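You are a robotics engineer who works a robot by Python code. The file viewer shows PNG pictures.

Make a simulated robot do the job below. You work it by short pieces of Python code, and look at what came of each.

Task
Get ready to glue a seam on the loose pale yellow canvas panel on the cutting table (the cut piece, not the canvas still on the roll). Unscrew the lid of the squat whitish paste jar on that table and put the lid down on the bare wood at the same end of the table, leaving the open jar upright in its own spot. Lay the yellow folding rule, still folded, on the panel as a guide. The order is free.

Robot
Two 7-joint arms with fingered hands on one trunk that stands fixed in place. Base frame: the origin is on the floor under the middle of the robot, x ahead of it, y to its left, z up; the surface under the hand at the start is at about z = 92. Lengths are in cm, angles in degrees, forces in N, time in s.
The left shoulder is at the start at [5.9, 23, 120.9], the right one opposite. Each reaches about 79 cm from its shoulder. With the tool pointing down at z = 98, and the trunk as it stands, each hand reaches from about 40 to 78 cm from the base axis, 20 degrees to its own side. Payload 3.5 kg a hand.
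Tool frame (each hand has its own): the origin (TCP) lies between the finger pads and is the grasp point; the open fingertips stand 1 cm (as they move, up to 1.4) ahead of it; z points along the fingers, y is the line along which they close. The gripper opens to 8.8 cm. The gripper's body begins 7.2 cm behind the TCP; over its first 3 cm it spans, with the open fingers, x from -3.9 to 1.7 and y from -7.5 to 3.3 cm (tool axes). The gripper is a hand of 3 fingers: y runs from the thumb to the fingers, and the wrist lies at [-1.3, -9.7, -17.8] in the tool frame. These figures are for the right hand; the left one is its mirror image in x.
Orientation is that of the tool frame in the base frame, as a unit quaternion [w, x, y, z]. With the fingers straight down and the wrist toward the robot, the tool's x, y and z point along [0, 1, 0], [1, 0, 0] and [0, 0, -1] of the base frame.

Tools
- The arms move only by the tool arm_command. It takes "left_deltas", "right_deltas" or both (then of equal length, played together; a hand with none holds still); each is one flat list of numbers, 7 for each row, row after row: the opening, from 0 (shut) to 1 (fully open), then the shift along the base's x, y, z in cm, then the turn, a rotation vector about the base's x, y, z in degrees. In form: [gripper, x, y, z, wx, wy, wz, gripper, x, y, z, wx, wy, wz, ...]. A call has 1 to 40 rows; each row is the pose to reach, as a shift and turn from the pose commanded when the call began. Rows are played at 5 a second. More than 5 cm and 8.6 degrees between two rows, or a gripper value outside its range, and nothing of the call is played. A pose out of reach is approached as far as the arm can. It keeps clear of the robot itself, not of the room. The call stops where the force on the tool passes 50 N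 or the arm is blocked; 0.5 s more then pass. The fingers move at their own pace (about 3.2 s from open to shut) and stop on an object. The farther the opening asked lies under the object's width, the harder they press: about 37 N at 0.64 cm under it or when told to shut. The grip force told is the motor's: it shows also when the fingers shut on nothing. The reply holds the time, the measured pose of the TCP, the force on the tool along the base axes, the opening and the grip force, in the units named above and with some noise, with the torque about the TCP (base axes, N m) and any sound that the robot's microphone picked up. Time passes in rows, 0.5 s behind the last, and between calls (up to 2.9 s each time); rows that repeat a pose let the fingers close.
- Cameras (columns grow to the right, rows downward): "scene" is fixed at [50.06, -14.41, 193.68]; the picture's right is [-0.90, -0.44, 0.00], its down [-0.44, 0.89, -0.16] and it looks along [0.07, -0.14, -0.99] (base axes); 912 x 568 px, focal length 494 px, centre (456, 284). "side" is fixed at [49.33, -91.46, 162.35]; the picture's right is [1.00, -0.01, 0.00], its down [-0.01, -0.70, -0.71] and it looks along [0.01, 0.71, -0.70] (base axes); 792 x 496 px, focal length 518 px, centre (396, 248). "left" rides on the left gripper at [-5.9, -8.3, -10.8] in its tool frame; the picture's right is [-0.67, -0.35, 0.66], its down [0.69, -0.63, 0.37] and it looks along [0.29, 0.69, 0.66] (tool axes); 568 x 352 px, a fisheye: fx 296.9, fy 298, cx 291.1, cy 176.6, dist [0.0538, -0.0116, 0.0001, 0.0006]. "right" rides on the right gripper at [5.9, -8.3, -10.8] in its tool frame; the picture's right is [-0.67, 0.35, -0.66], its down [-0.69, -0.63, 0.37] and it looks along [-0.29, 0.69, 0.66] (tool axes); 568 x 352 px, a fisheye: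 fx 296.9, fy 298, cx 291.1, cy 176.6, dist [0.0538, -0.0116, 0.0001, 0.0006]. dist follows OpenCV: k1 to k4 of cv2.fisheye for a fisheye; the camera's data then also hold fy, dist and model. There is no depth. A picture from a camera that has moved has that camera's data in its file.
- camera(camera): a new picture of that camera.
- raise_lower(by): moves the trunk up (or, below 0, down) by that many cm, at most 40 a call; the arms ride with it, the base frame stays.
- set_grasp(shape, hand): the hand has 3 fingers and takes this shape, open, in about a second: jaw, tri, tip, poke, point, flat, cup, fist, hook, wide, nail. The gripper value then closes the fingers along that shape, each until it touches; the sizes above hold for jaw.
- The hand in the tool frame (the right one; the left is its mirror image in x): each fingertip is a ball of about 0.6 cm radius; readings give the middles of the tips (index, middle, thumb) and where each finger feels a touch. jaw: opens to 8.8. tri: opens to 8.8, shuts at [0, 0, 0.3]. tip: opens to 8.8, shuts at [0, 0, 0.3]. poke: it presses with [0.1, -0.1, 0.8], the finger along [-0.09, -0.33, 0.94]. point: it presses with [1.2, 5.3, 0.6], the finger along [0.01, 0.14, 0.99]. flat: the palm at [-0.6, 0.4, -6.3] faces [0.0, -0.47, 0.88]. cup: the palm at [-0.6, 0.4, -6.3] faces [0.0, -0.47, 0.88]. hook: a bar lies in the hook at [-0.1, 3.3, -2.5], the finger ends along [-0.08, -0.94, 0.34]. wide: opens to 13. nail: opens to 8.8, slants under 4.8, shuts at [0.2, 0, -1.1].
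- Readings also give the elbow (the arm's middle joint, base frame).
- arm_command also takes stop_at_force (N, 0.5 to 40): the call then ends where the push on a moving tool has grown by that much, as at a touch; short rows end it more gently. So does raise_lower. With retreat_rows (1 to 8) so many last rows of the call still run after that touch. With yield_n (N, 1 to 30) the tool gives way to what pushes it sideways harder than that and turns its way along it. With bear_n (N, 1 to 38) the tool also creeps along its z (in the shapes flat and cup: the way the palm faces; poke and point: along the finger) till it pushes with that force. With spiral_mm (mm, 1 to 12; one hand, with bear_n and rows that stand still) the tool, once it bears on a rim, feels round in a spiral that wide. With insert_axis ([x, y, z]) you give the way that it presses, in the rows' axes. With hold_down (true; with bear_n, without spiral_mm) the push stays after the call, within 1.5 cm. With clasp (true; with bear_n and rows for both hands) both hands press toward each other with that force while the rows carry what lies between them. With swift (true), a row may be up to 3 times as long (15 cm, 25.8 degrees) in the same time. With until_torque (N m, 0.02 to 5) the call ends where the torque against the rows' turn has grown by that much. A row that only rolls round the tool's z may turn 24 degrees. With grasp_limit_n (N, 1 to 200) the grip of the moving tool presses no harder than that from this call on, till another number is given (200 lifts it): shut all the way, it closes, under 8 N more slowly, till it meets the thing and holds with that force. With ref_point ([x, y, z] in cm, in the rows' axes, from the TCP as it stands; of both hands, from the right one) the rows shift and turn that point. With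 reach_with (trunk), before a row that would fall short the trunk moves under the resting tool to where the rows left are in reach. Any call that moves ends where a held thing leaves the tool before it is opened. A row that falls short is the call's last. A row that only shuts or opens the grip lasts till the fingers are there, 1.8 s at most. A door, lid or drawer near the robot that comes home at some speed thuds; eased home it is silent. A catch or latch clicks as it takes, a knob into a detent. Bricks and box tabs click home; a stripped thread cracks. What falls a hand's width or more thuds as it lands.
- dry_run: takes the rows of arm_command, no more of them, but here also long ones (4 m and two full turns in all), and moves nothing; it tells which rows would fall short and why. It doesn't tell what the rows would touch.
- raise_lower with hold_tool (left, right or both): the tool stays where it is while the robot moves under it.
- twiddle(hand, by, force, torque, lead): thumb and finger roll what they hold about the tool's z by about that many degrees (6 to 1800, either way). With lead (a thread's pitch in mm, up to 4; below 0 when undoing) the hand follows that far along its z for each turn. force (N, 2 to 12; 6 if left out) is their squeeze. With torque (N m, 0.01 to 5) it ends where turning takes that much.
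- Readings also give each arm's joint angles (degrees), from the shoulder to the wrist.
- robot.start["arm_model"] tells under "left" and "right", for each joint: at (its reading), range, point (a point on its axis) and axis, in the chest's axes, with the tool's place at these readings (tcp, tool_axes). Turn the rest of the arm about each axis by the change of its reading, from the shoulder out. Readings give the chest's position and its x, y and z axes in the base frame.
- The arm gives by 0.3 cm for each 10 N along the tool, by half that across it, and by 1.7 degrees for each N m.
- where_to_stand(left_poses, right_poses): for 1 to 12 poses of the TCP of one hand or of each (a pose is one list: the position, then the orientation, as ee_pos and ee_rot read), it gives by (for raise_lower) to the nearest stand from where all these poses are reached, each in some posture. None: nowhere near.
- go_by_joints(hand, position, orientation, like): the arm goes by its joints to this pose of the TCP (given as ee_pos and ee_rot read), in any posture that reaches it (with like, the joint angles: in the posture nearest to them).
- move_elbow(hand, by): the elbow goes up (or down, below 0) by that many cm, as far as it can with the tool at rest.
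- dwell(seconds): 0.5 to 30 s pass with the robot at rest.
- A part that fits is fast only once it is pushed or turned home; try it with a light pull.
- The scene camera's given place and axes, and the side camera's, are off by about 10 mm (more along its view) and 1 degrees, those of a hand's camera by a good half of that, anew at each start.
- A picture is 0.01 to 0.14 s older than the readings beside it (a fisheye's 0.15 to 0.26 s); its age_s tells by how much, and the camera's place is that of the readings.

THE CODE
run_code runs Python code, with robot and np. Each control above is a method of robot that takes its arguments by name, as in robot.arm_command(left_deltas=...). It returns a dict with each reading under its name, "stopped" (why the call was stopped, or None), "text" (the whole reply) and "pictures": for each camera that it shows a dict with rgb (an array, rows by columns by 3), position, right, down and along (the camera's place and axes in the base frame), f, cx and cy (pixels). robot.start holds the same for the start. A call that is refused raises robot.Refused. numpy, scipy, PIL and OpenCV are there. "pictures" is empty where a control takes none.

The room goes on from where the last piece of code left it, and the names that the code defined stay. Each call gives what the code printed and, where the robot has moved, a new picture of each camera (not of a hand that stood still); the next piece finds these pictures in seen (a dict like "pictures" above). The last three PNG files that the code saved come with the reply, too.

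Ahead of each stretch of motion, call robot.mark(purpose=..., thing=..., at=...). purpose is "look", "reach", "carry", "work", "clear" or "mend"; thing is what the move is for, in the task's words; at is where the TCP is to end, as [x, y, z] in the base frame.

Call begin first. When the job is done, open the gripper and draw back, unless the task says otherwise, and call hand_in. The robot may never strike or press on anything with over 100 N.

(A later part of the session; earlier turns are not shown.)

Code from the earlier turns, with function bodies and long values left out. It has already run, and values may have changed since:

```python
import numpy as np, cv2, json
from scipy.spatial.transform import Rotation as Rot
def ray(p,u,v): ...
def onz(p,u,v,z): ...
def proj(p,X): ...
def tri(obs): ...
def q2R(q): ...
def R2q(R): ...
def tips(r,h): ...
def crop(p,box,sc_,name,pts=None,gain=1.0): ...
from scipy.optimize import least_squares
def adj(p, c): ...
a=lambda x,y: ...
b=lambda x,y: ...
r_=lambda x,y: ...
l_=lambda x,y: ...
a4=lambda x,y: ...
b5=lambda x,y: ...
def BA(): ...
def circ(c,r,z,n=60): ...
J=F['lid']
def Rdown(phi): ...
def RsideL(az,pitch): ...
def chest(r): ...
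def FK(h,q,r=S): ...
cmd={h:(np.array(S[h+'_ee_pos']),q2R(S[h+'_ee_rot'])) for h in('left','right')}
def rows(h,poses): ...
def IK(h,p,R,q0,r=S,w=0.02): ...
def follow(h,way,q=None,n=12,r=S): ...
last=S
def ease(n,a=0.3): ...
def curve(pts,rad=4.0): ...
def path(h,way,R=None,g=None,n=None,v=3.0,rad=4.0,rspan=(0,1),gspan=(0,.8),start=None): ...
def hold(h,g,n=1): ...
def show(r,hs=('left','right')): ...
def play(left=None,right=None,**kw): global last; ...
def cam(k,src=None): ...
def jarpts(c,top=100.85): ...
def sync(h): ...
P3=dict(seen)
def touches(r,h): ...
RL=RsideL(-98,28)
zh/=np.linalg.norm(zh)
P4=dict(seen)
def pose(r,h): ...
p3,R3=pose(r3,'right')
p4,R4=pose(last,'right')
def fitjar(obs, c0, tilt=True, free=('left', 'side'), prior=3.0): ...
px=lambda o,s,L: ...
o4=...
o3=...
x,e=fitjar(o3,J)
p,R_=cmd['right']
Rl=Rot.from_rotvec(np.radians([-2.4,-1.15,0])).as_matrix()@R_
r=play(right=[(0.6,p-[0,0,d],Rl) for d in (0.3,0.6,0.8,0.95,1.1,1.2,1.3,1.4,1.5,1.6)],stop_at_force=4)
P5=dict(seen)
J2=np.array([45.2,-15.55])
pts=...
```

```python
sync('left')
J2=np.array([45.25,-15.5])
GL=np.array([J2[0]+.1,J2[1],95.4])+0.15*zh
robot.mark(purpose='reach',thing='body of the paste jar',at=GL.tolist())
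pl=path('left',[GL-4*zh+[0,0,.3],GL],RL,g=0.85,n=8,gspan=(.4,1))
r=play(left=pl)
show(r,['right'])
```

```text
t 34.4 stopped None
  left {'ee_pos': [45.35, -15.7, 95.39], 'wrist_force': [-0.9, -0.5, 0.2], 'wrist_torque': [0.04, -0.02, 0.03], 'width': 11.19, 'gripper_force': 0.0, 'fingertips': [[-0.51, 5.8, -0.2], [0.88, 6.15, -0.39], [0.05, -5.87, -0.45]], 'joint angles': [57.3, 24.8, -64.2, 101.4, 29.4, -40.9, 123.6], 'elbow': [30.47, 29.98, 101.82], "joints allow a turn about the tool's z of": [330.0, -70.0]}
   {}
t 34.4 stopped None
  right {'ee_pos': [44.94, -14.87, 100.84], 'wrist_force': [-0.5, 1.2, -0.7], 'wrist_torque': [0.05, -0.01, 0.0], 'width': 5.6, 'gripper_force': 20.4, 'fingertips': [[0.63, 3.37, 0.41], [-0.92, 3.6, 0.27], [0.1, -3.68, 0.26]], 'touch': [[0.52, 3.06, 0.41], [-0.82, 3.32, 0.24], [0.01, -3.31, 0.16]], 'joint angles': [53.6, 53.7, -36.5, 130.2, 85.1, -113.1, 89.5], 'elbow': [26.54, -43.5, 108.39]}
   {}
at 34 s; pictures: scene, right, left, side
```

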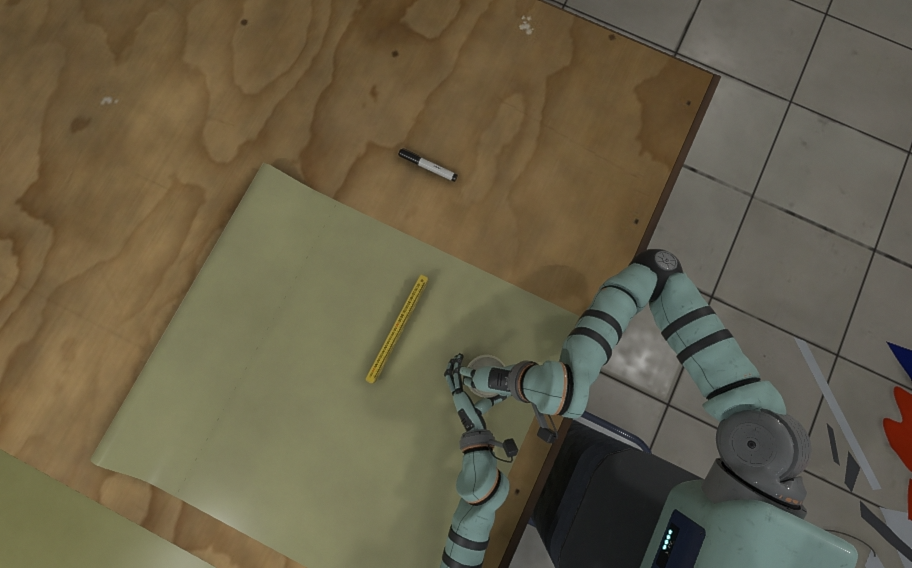

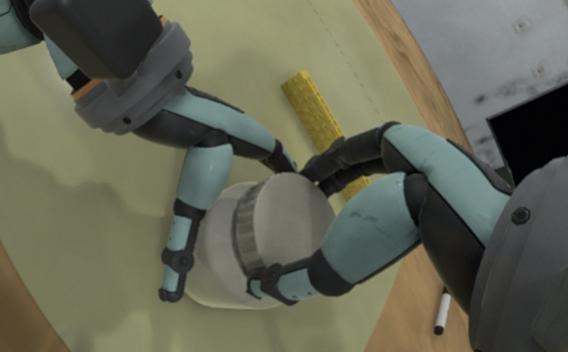

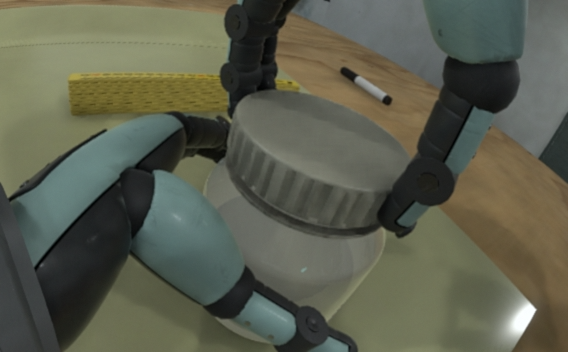

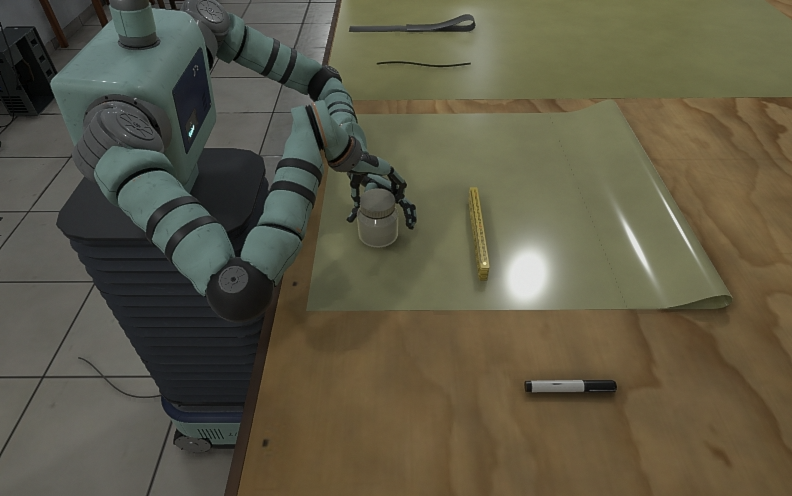

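```python
r=play(left=hold('left',0.4),grasp_limit_n=200)
show(r,['right']); print(touches(r,'left')); print(touches(r,'right'))
```

```text
t 35.9 stopped None
  left {'ee_pos': [45.32, -15.78, 95.32], 'wrist_force': [-4.0, 1.0, 0.0], 'mean force': [-1.9, 1.06, -0.25], 'wrist_torque': [-0.08, -0.12, 0.12], 'width': 7.56, 'gripper_force': 37.1, 'fingertips': [[-0.37, 4.21, 0.36], [0.94, 4.14, 0.36], [0.16, -4.37, 0.29]], 'touch': [[-0.65, 3.94, -0.27], [0.94, 3.89, 0.48], [0.0, -3.48, -2.28]], 'joint angles': [56.8, 24.6, -64.0, 101.7, 28.7, -41.1, 123.7], 'elbow': [30.39, 29.68, 101.45], "joints allow a turn about the tool's z of": [330.0, -70.0]}
   {}
t 35.9 stopped None
  right {'ee_pos': [44.93, -14.96, 100.83], 'wrist_force': [3.8, -2.1, -1.1], 'mean force': [1.78, -0.8, -0.98], 'wrist_torque': [-0.02, -0.04, -0.11], 'width': 5.67, 'gripper_force': 21.8, 'fingertips': [[0.49, 3.5, 0.34], [-0.97, 3.58, 0.26], [0.11, -3.56, 0.25]], 'touch': [[0.39, 3.28, 0.29], [-0.92, 3.24, 0.28], [0.0, -3.35, 0.23]], 'joint angles': [53.6, 53.7, -36.5, 130.1, 84.9, -113.2, 89.6], 'elbow': [26.54, -43.5, 108.39]}
   {}
[[ 49.20950168 -16.39135083  96.0390458 ]
 [ 49.17917399 -16.30610693  94.28265356]
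 [ 42.14886822 -13.29988522  96.36964467]]
[[ 47.97366751 -13.67402625 100.5525841 ]
 [ 48.30323935 -14.94066352 100.62195583]
 [ 41.72081396 -15.91325258 100.56954952]]
at 36 s; pictures: scene, left, side
```

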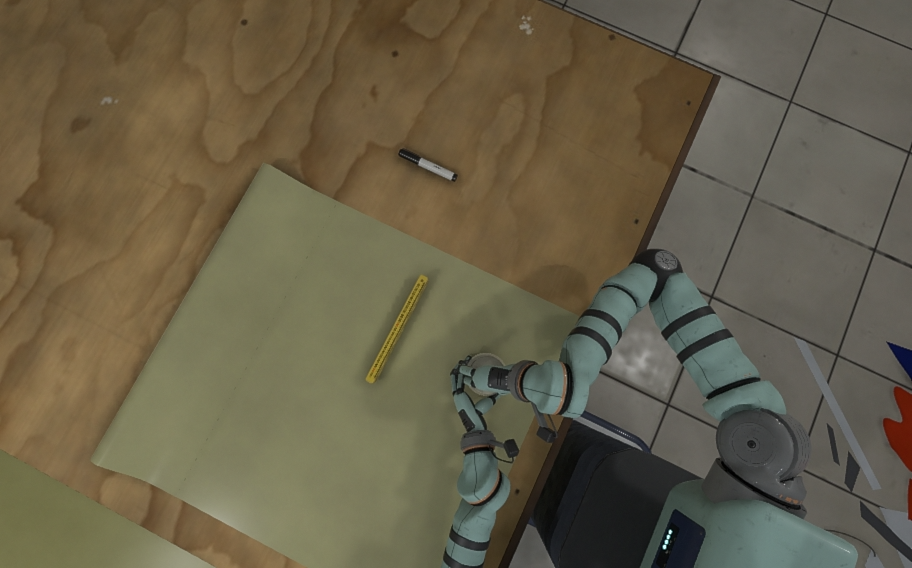

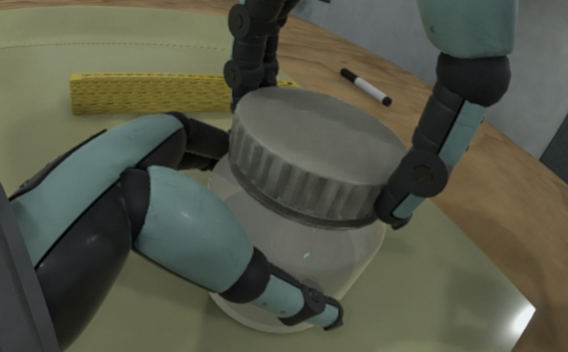

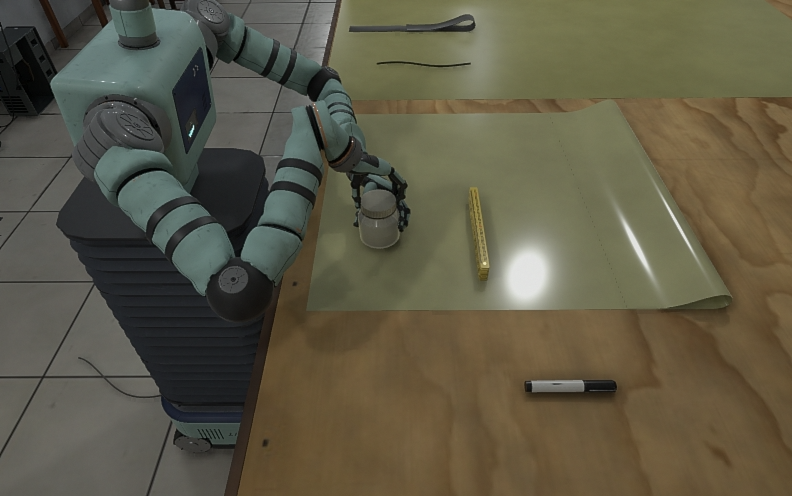

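```python
P6=dict(seen); r6=last
P6['right']=robot.camera(camera='right')['pictures']['right']
J2=np.array([45.3,-15.8])
def jp2(c,top=101.05): return np.vstack([circ(c,3.33,top),circ(c,3.33,top-1.5),circ(c,3.97,92.55),circ(c,3.97,98)])[::2]
pts=np.vstack([touches(last,'right'),touches(last,'left'),jp2(J2)])
crop(cam('right',P6),(140,110,400,330),5,'a.png',pts,1.6)
crop(cam('left',P6),(150,40,470,352),4,'b.png',pts,1.7)
crop(cam('side',P6),(340,150,440,260),8,'c.png',pts,1.5)
```

```text
at 36 s; pictures: a.png, b.png, c.png
```

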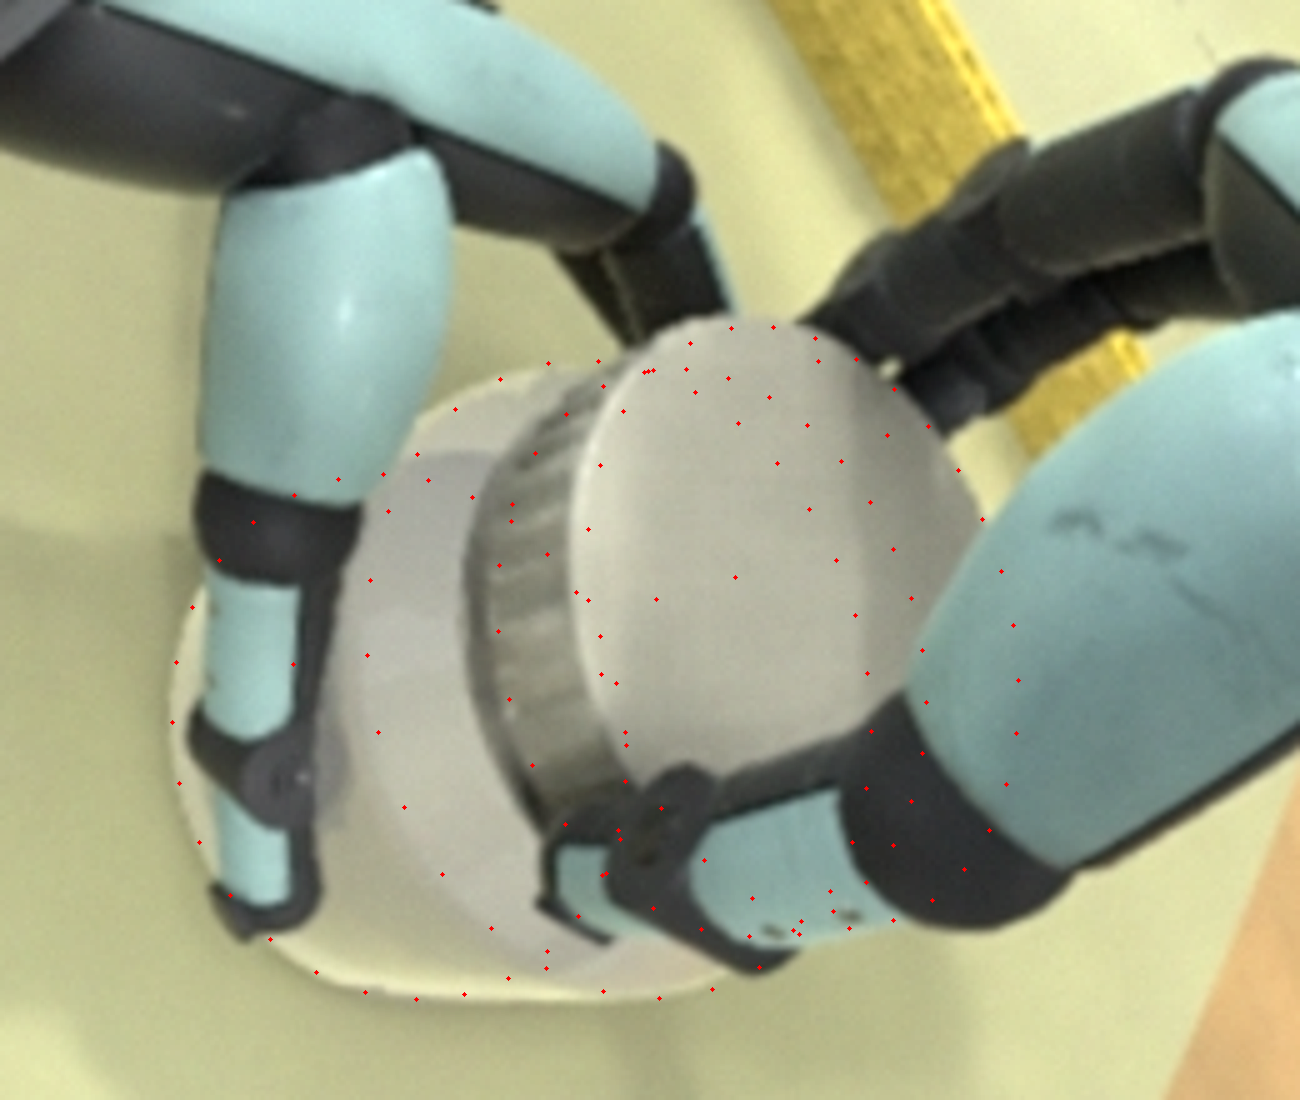

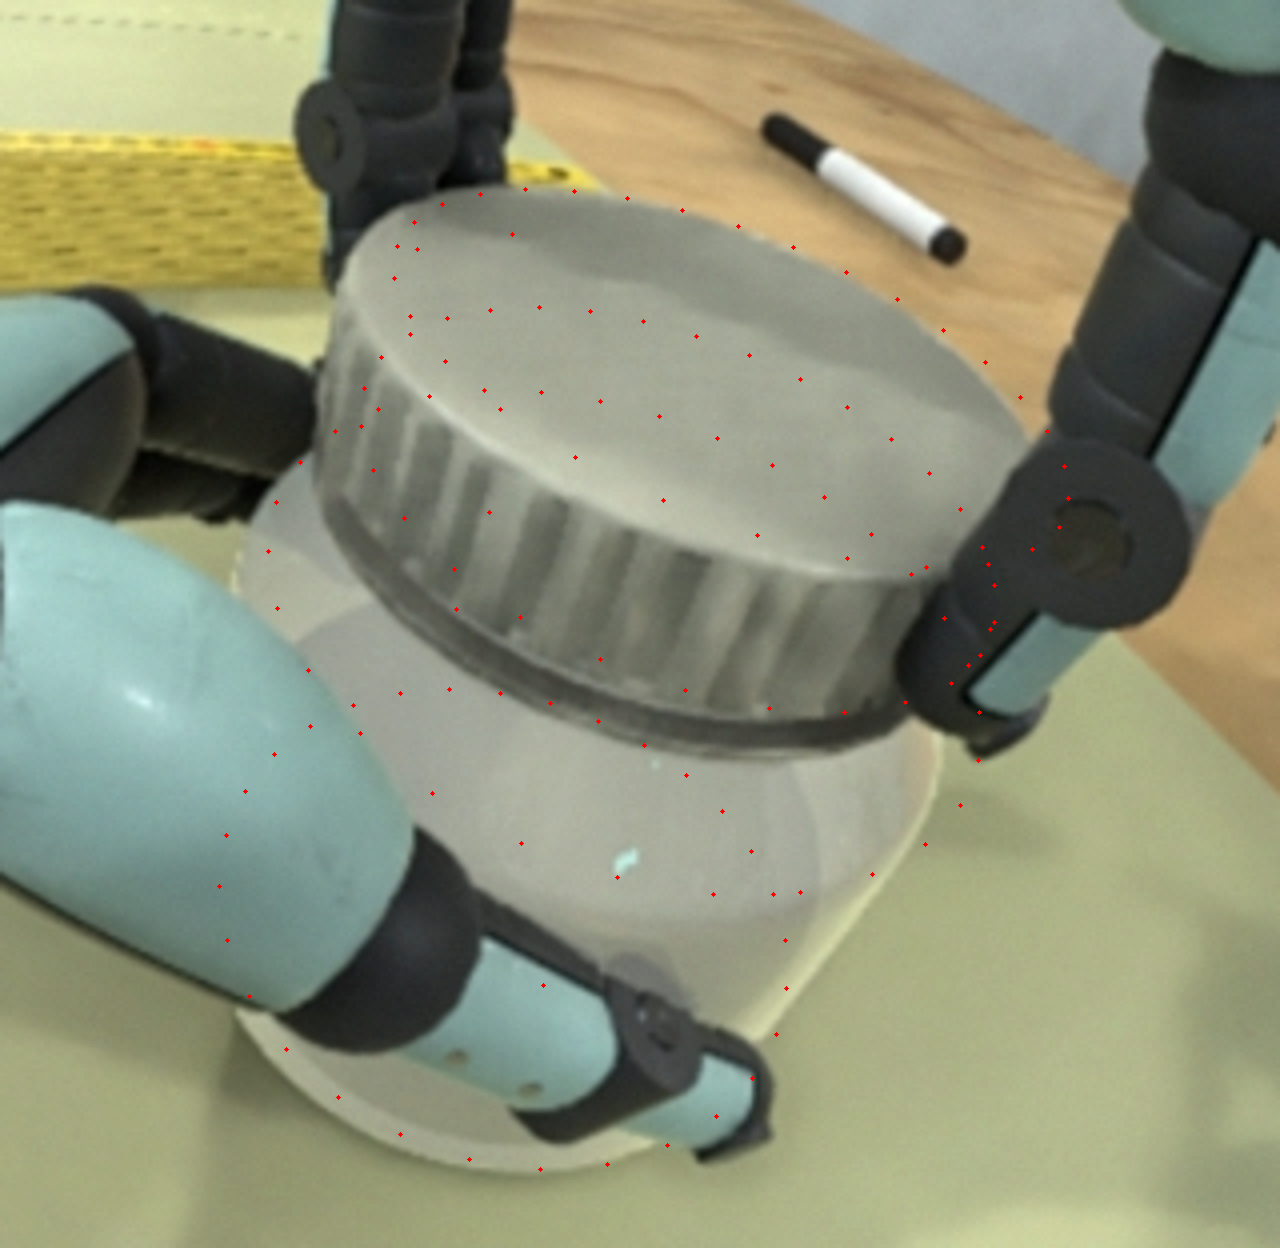

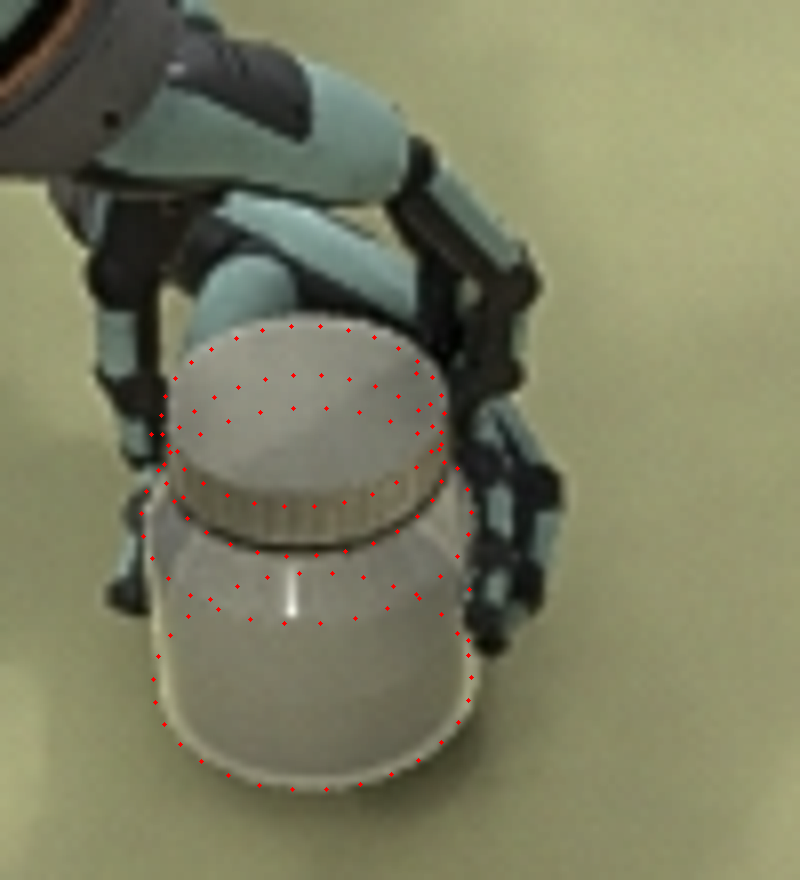

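```python
AX=np.array([45.3,-15.65,0])
def turn(h,angs,g,lead=0.3,ax=None):
    ax=AX if ax is None else ax
    p0,R0=cmd[h]; o=[]
    for a_ in angs:
        Rz=Rot.from_euler('z',a_,degrees=True).as_matrix(); o.append((g,ax+Rz@(p0-ax)+[0,0,lead*a_/360],Rz@R0))
    return o
def phi(r): y=q2R(r['right_ee_rot'])[:,1]; return np.degrees(np.arctan2(-y[1],-y[0]))%360
sync('right')
robot.mark(purpose='work',thing='lid of the paste jar (unscrew)',at=cmd['right'][0].tolist())
r=play(right=turn('right',[0,1.5,4,7,10,14,18,22,26,30],0.45),until_torque=2.0)
show(r,['left']); print(phi(r))
```

```text
t 38.8 stopped None
  right {'ee_pos': [44.34, -15.09, 100.85], 'wrist_force': [-5.3, 3.5, -0.9], 'wrist_torque': [0.15, 0.03, 0.05], 'width': 4.41, 'gripper_force': 30.2, 'fingertips': [[0.92, 3.23, 0.43], [-0.47, 3.79, 0.32], [-1.71, -3.34, 0.02]], 'touch': [[0.67, 3.01, 0.36], [-0.54, 3.49, 0.24], [-1.63, -3.03, -0.11]], 'joint angles': [46.2, 54.8, -26.4, 125.5, 93.8, -95.7, 44.5], 'elbow': [24.15, -44.56, 106.88], "joints allow a turn about the tool's z of": [80.0, -100.0]}
   {}
t 38.8 stopped None
  left {'ee_pos': [45.35, -15.84, 95.46], 'wrist_force': [4.2, -3.0, 0.1], 'wrist_torque': [0.09, 0.23, -0.02], 'width': 7.41, 'gripper_force': 36.8, 'fingertips': [[-0.47, 4.15, 0.42], [0.91, 4.04, 0.3], [0.0, -4.53, 0.28]], 'touch': [[-0.46, 3.93, -0.16], [0.89, 3.8, 0.42], [-0.06, -4.02, -0.29]], 'joint angles': [57.3, 24.4, -64.1, 101.3, 29.6, -41.7, 124.0], 'elbow': [30.34, 29.57, 101.65]}
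   {}
226.7960287297117
at 39 s; pictures: scene, right, side
```

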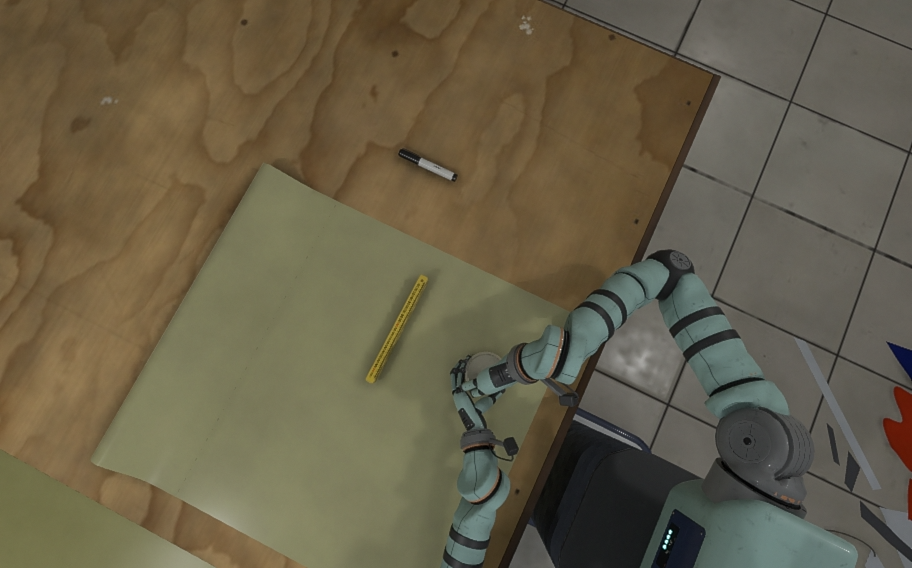

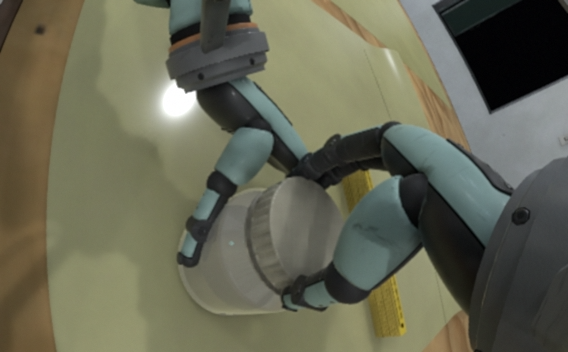

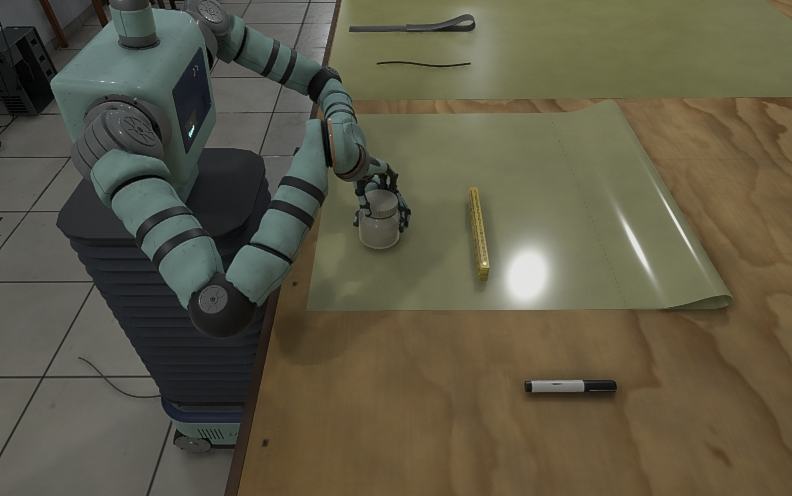

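```python
P7=dict(seen); P7['left']=robot.camera(camera='left')['pictures']['left']
ps=turn('right',98*ease(15,0.15),0.45)
print(robot.dry_run(right_deltas=rows('right',ps))['text'])
r=play(right=ps,until_torque=1.0,grasp_limit_n=14)
show(r,['left']); print(phi(r)); print(touches(r,'right'))
P8={'left':robot.camera(camera='left')['pictures']['left']}
pts=jp2(J2)
crop(cam('left',P7),(150,40,470,352),3,'a.png',pts,1.7)
crop(cam('left',P8),(150,40,470,352),3,'b.png',pts,1.7)
```

```text
every row is in reach
right fingertips at the last pose, as now bent (base frame): [[41.9, -15.2, 100.4], [42.2, -13.7, 100.6], [48.7, -16.8, 100.9]]
t 42.2 stopped None
  right {'ee_pos': [44.9, -16.27, 100.83], 'wrist_force': [-0.6, 3.1, 1.3], 'wrist_torque': [0.06, 0.15, -0.07], 'width': 5.97, 'gripper_force': 13.9, 'fingertips': [[0.5, 3.53, 0.43], [-0.98, 3.66, 0.23], [0.05, -3.59, 0.25]], 'touch': [[0.39, 3.21, 0.36], [-0.87, 3.3, 0.35], [-0.12, -3.36, 0.25]], 'joint angles': [66.3, 46.4, -40.8, 85.8, 163.6, -137.0, -37.8], 'elbow': [31.15, -38.97, 111.7], "joints allow a turn about the tool's z of": [180.0, 0.0]}
   {}
t 42.2 stopped None
  left {'ee_pos': [45.32, -15.79, 95.44], 'wrist_force': [1.0, -2.6, 1.0], 'wrist_torque': [0.11, -0.11, 0.07], 'width': 7.46, 'gripper_force': 38.0, 'fingertips': [[-0.37, 3.99, 0.4], [0.93, 3.95, 0.41], [0.02, -4.45, 0.19]], 'touch': [[-0.44, 3.75, -0.08], [0.89, 3.64, 0.47], [-0.03, -4.1, -0.25]], 'joint angles': [56.9, 24.3, -64.1, 101.3, 28.9, -41.5, 123.8], 'elbow': [30.17, 29.39, 101.29]}
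   {}
324.94871443120724
[[ 42.05376815 -14.7273161  100.5061317 ]
 [ 42.70357454 -13.64652931 100.5799665 ]
 [ 47.72274155 -18.08876333 100.52878562]]
at 42 s; pictures: scene, right, side, a.png, b.png
```

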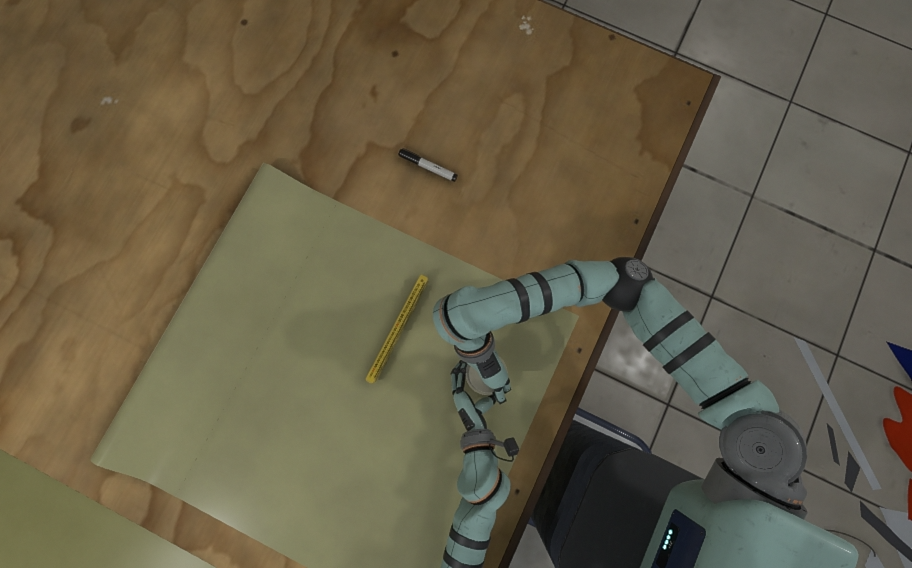

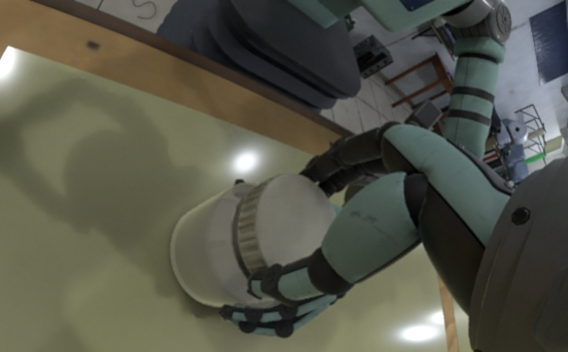

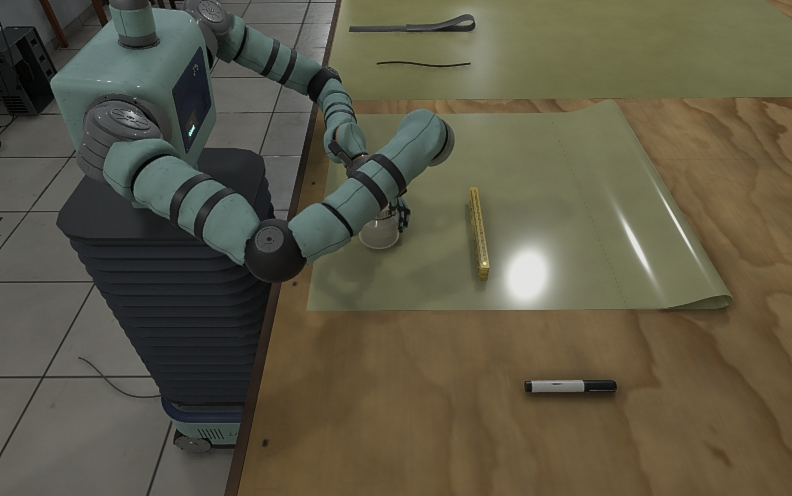

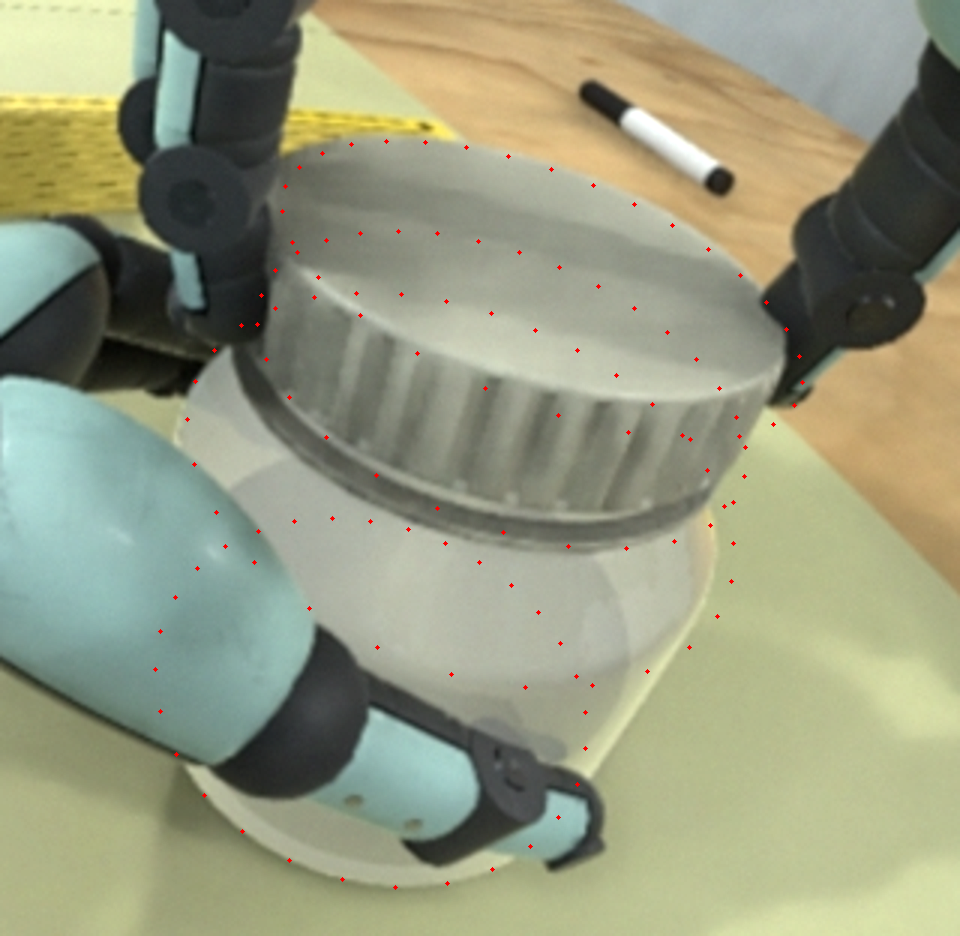

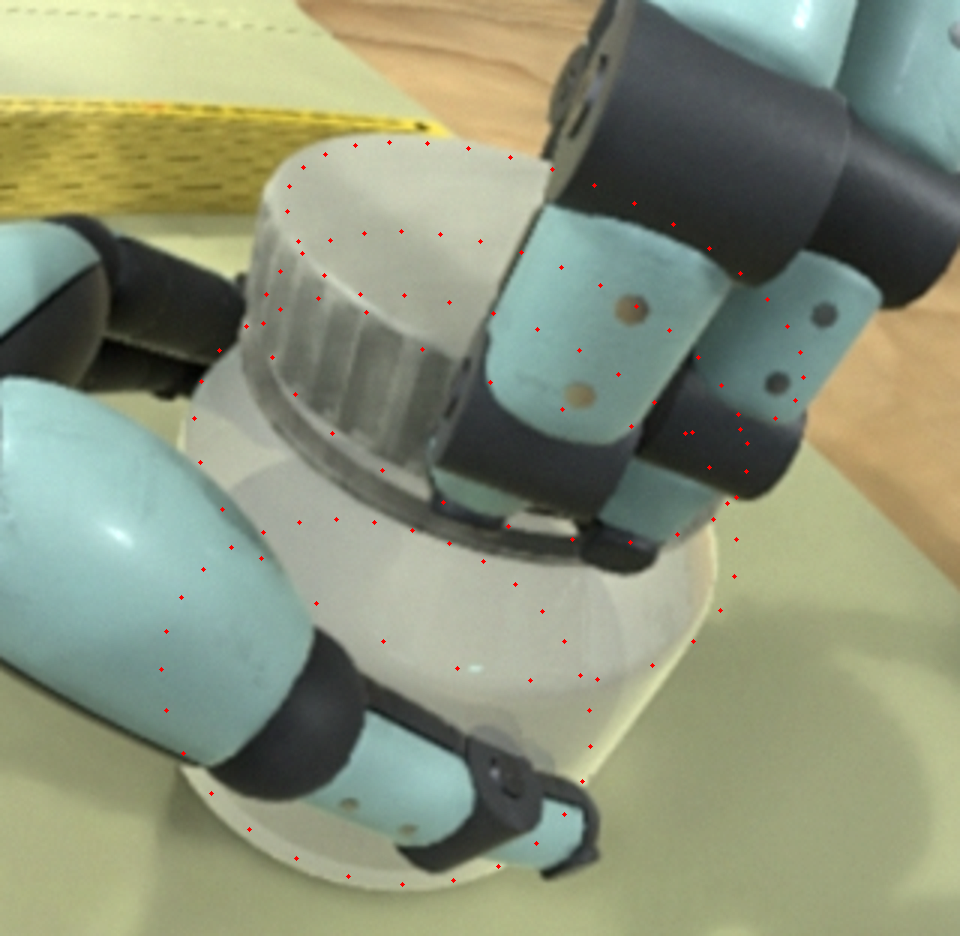

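```python
AX=np.array([45.28,-15.66,0])
def lidpose(f,z): R=Rdown(f); return AX+0.15*R[:,0]+[0,0,z],R
def back(z,f1=196):
    p0,R0=cmd['right']; f0=np.degrees(np.arctan2(-R0[1,1],-R0[0,1]))%360
    pa,Ra=lidpose(f0,z); dw=Rot.from_matrix(Ra.T@R0).as_rotvec(); dp=p0-pa
    ps=[(0.96,p0,R0)]
    e=ease(9,0.25) if np.degrees(np.linalg.norm(dw))<0.01 else ease(18,0.12)
    for s in e:
        p,R=lidpose(f0+(f1-f0)*s,z); k=max(0,1-s*3)
        ps.append((0.96,p+dp*k,R@Rot.from_rotvec(dw*k).as_matrix()))
    ps.append((0.5,*ps[-1][1:])); return ps
sync('right')
robot.mark(purpose='work',thing='lid of the paste jar (unscrew)',at=lidpose(196,100.78)[0].tolist())
r=play(right=back(100.78))
show(r,['left']); print(phi(r),r['right_ee_rot']); print(touches(r,'right'))
P9={'left':robot.camera(camera='left')['pictures']['left']}
crop(cam('left',P9),(150,40,470,352),3,'a.png',jp2(J2),1.7)
```

```text
t 48.9 stopped None
  right {'ee_pos': [45.25, -15.72, 100.8], 'wrist_force': [-1.6, 0.8, -0.2], 'wrist_torque': [-0.02, 0.04, -0.02], 'width': 6.21, 'gripper_force': 13.5, 'fingertips': [[0.54, 3.67, 0.41], [-0.98, 3.66, 0.23], [-0.06, -3.72, 0.32]], 'touch': [[0.36, 3.33, 0.28], [-0.87, 3.22, 0.33], [0.01, -3.41, 0.26]], 'joint angles': [55.9, 59.1, -39.9, 128.6, 85.6, -103.8, 87.4], 'elbow': [26.35, -45.06, 110.91], "joints allow a turn about the tool's z of": [50.0, -120.0]}
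   {}
t 48.9 stopped None
  left {'ee_pos': [45.32, -15.7, 95.41], 'wrist_force': [2.2, 0.6, 0.0], 'wrist_torque': [-0.02, 0.05, -0.02], 'width': 7.52, 'gripper_force': 37.2, 'fingertips': [[-0.37, 3.99, 0.4], [0.93, 3.95, 0.41], [0.13, -4.62, 0.18]], 'touch': [[-0.51, 3.75, -0.04], [0.89, 3.71, 0.53], [-0.08, -4.2, -0.28]], 'joint angles': [57.0, 24.5, -64.2, 101.2, 29.2, -41.0, 123.7], 'elbow': [29.91, 29.46, 101.7]}
   {}
195.9410794478126 [-0.006, 0.602, 0.798, -0.004]
[[ 48.34876405 -14.45911074 100.47639581]
 [ 48.58002114 -15.67198567 100.42203987]
 [ 41.9649463  -16.64663111 100.58651234]]
at 49 s; pictures: scene, right, side, a.png
```

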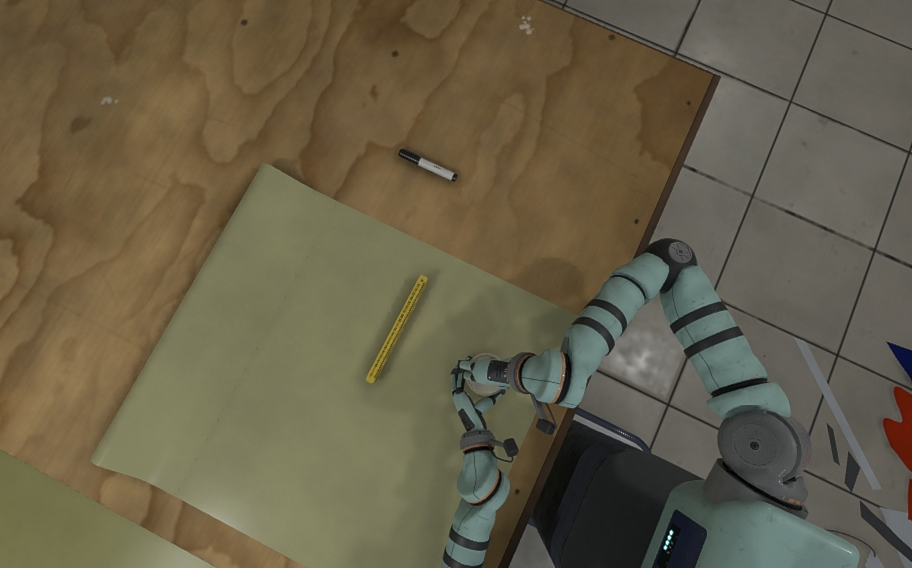

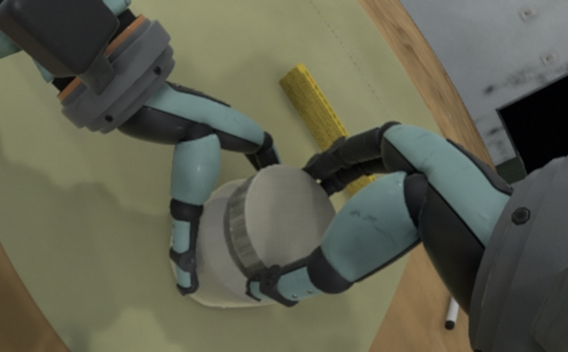

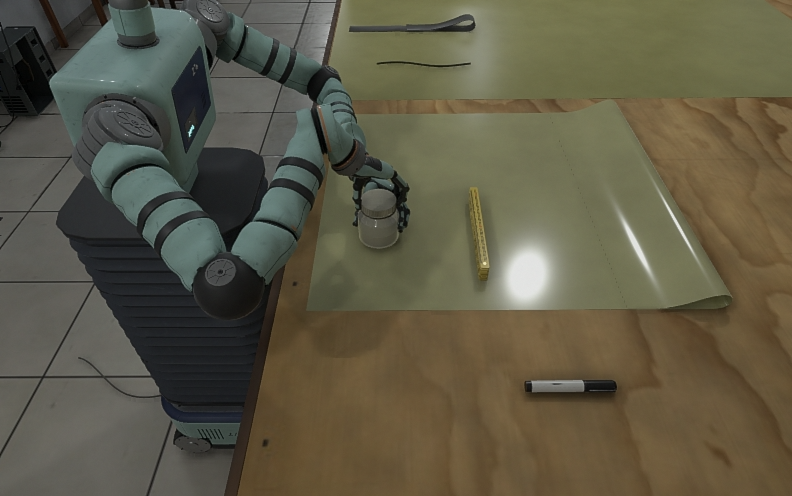

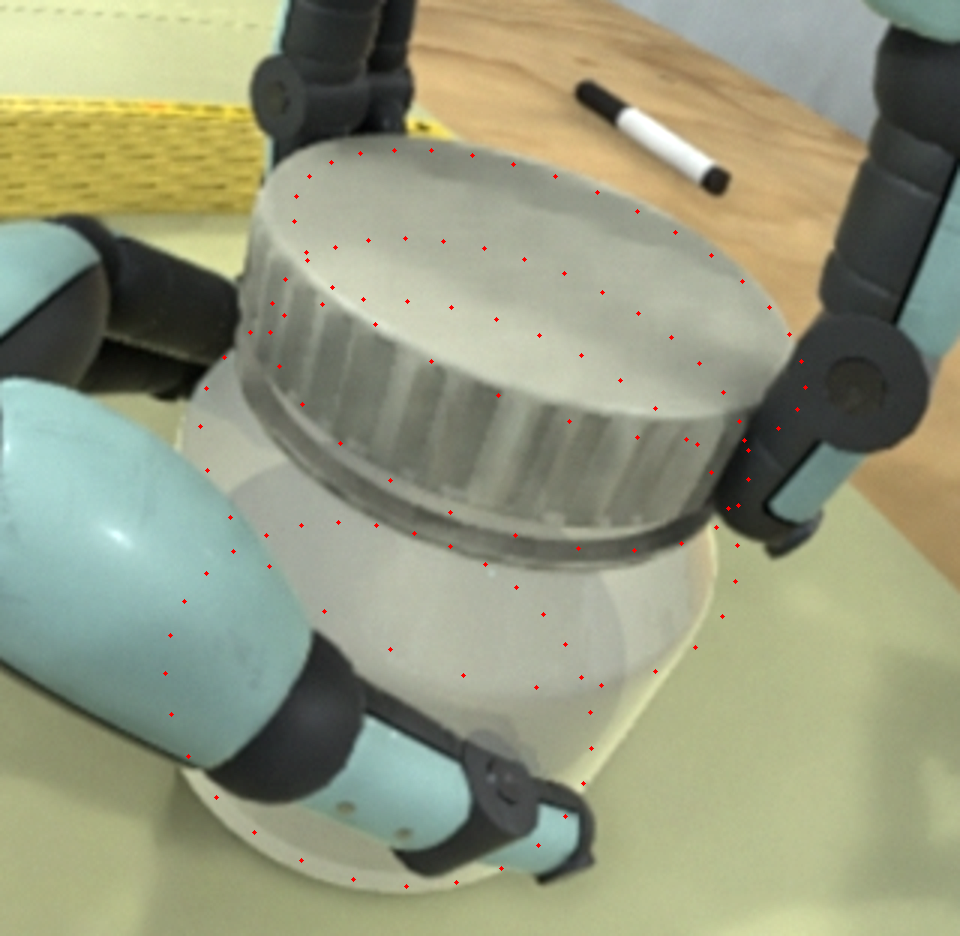

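```python
def stroke(z0,z1,f0=196,f1=323):
    return [(0.5,*lidpose(f0+(f1-f0)*s,z0+0.12*s+(z1-z0-0.12)*s**3)) for s in ease(18,0.12)]
robot.mark(purpose='work',thing='lid of the paste jar (unscrew)',at=lidpose(323,101.2)[0].tolist())
r=play(right=stroke(100.78,101.2),until_torque=1.0)
show(r,['left']); print(phi(r),r['right_ee_rot'])
P9={'left':robot.camera(camera='left')['pictures']['left']}
crop(cam('left',P9),(150,40,470,352),3,'a.png',None,1.7)
```

```text
t 52.9 stopped None
  right {'ee_pos': [45.31, -15.74, 101.08], 'wrist_force': [0.5, 2.4, -6.0], 'wrist_torque': [0.04, 0.07, -0.07], 'width': 5.89, 'gripper_force': 13.6, 'fingertips': [[0.53, 3.8, 0.3], [-1.02, 3.81, 0.29], [-0.01, -3.61, 0.22]], 'touch': [[0.35, 3.46, 0.26], [-0.98, 3.45, 0.33], [-0.13, -3.17, 0.21]], 'joint angles': [68.8, 46.1, -43.6, 84.5, 163.0, -135.9, -35.8], 'elbow': [31.89, -38.29, 112.41], "joints allow a turn about the tool's z of": [180.0, 0.0]}
   {}
t 52.9 stopped None
  left {'ee_pos': [45.31, -15.75, 95.42], 'wrist_force': [1.3, -2.0, 3.1], 'wrist_torque': [0.02, -0.07, 0.07], 'width': 7.53, 'gripper_force': 37.0, 'fingertips': [[-0.58, 3.97, 0.39], [0.93, 3.95, 0.41], [0.18, -4.57, 0.2]], 'touch': [[-0.52, 3.82, -0.14], [0.94, 3.73, 0.5], [0.12, -4.19, -0.3]], 'joint angles': [56.9, 24.4, -64.0, 101.6, 28.9, -41.6, 123.9], 'elbow': [30.28, 29.63, 101.44]}
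   {}
322.8737001007456 [0.001, -0.445, 0.895, 0.0]
at 53 s; pictures: scene, right, side, a.png
```

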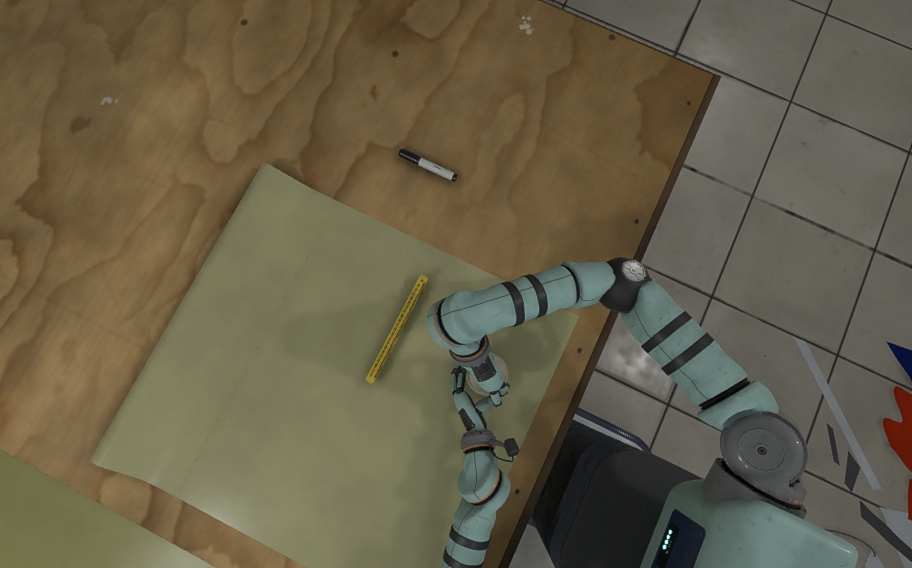

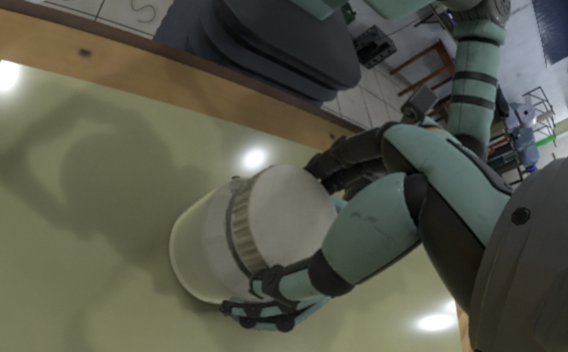

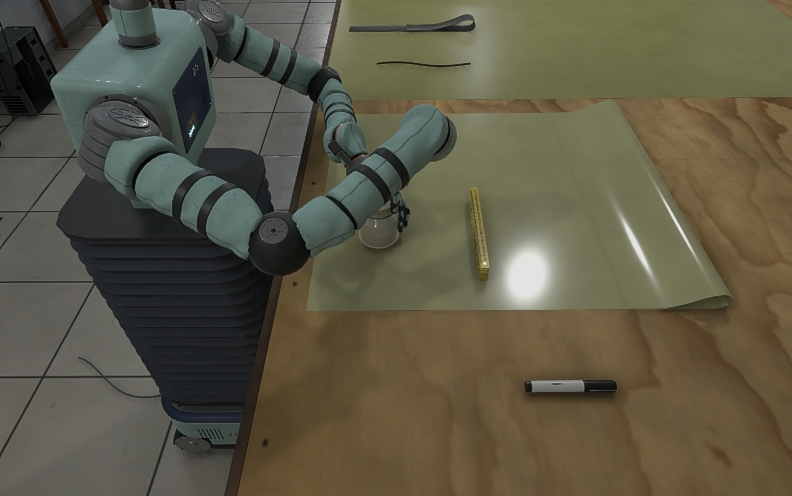

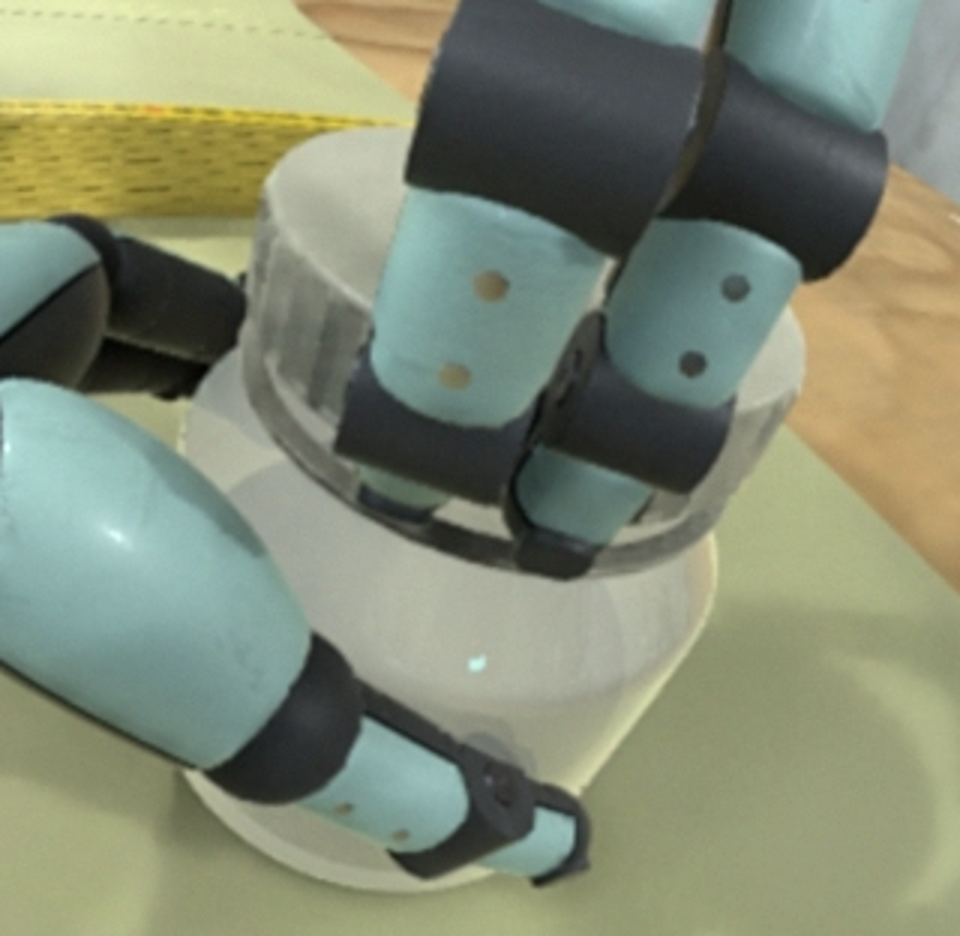

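```python
AX=np.array([45.25,-15.6,0])
robot.mark(purpose='work',thing='lid of the paste jar (unscrew)',at=lidpose(323,101.3)[0].tolist())
r=play(right=back(100.92))
P9={'left':robot.camera(camera='left')['pictures']['left']}
crop(cam('left',P9),(150,40,470,352),3,'a.png',None,1.7)
if not r['stopped'] and r['right_gripper_force']>8:
    r=play(right=stroke(100.92,101.32),until_torque=1.0)
show(r,['left']); print(phi(r),r['right_ee_rot'])
P9={'left':robot.camera(camera='left')['pictures']['left']}
crop(cam('left',P9),(150,40,470,352),3,'b.png',None,1.7)
```

```text
t 57.9 stopped None
  right {'ee_pos': [45.18, -15.42, 100.99], 'wrist_force': [-2.4, -0.8, 0.1], 'wrist_torque': [-0.03, 0.04, -0.05], 'width': 6.19, 'gripper_force': 14.0, 'fingertips': [[0.56, 3.69, 0.38], [-0.87, 3.73, 0.29], [0.1, -3.59, 0.29]], 'touch': [[0.49, 3.25, 0.36], [-0.82, 3.32, 0.3], [0.02, -3.31, 0.2]], 'joint angles': [57.6, 60.2, -41.5, 129.0, 85.7, -102.8, 88.3], 'elbow': [26.17, -45.3, 111.79], "joints allow a turn about the tool's z of": [50.0, -130.0]}
   {}
t 62.0 stopped None
  right {'ee_pos': [45.24, -15.78, 101.29], 'wrist_force': [0.6, 0.7, -0.3], 'wrist_torque': [0.0, -0.02, 0.02], 'width': 6.24, 'gripper_force': 13.6, 'fingertips': [[0.56, 3.69, 0.38], [-0.94, 3.65, 0.39], [0.01, -3.69, 0.31]], 'touch': [[0.4, 3.36, 0.25], [-0.83, 3.32, 0.42], [-0.02, -3.28, 0.29]], 'joint angles': [69.9, 47.1, -45.5, 84.9, 162.4, -133.6, -37.5], 'elbow': [32.04, -38.81, 113.38], "joints allow a turn about the tool's z of": [180.0, 0.0]}
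   {}
t 62.0 stopped None
  left {'ee_pos': [45.4, -15.7, 95.54], 'wrist_force': [-0.9, -0.3, -0.6], 'wrist_torque': [0.03, -0.05, -0.01], 'width': 7.53, 'gripper_force': 37.3, 'fingertips': [[-0.56, 4.03, 0.35], [0.93, 3.95, 0.41], [0.21, -4.59, 0.16]], 'touch': [[-0.48, 3.83, -0.08], [0.89, 3.63, 0.53], [0.13, -4.13, -0.28]], 'joint angles': [56.9, 24.5, -64.2, 101.3, 29.0, -41.2, 123.7], 'elbow': [29.86, 29.56, 101.87]}
   {}
322.7198046834449 [0.003, -0.444, 0.896, -0.005]
at 62 s; pictures: scene, right, side, a.png, b.png
```

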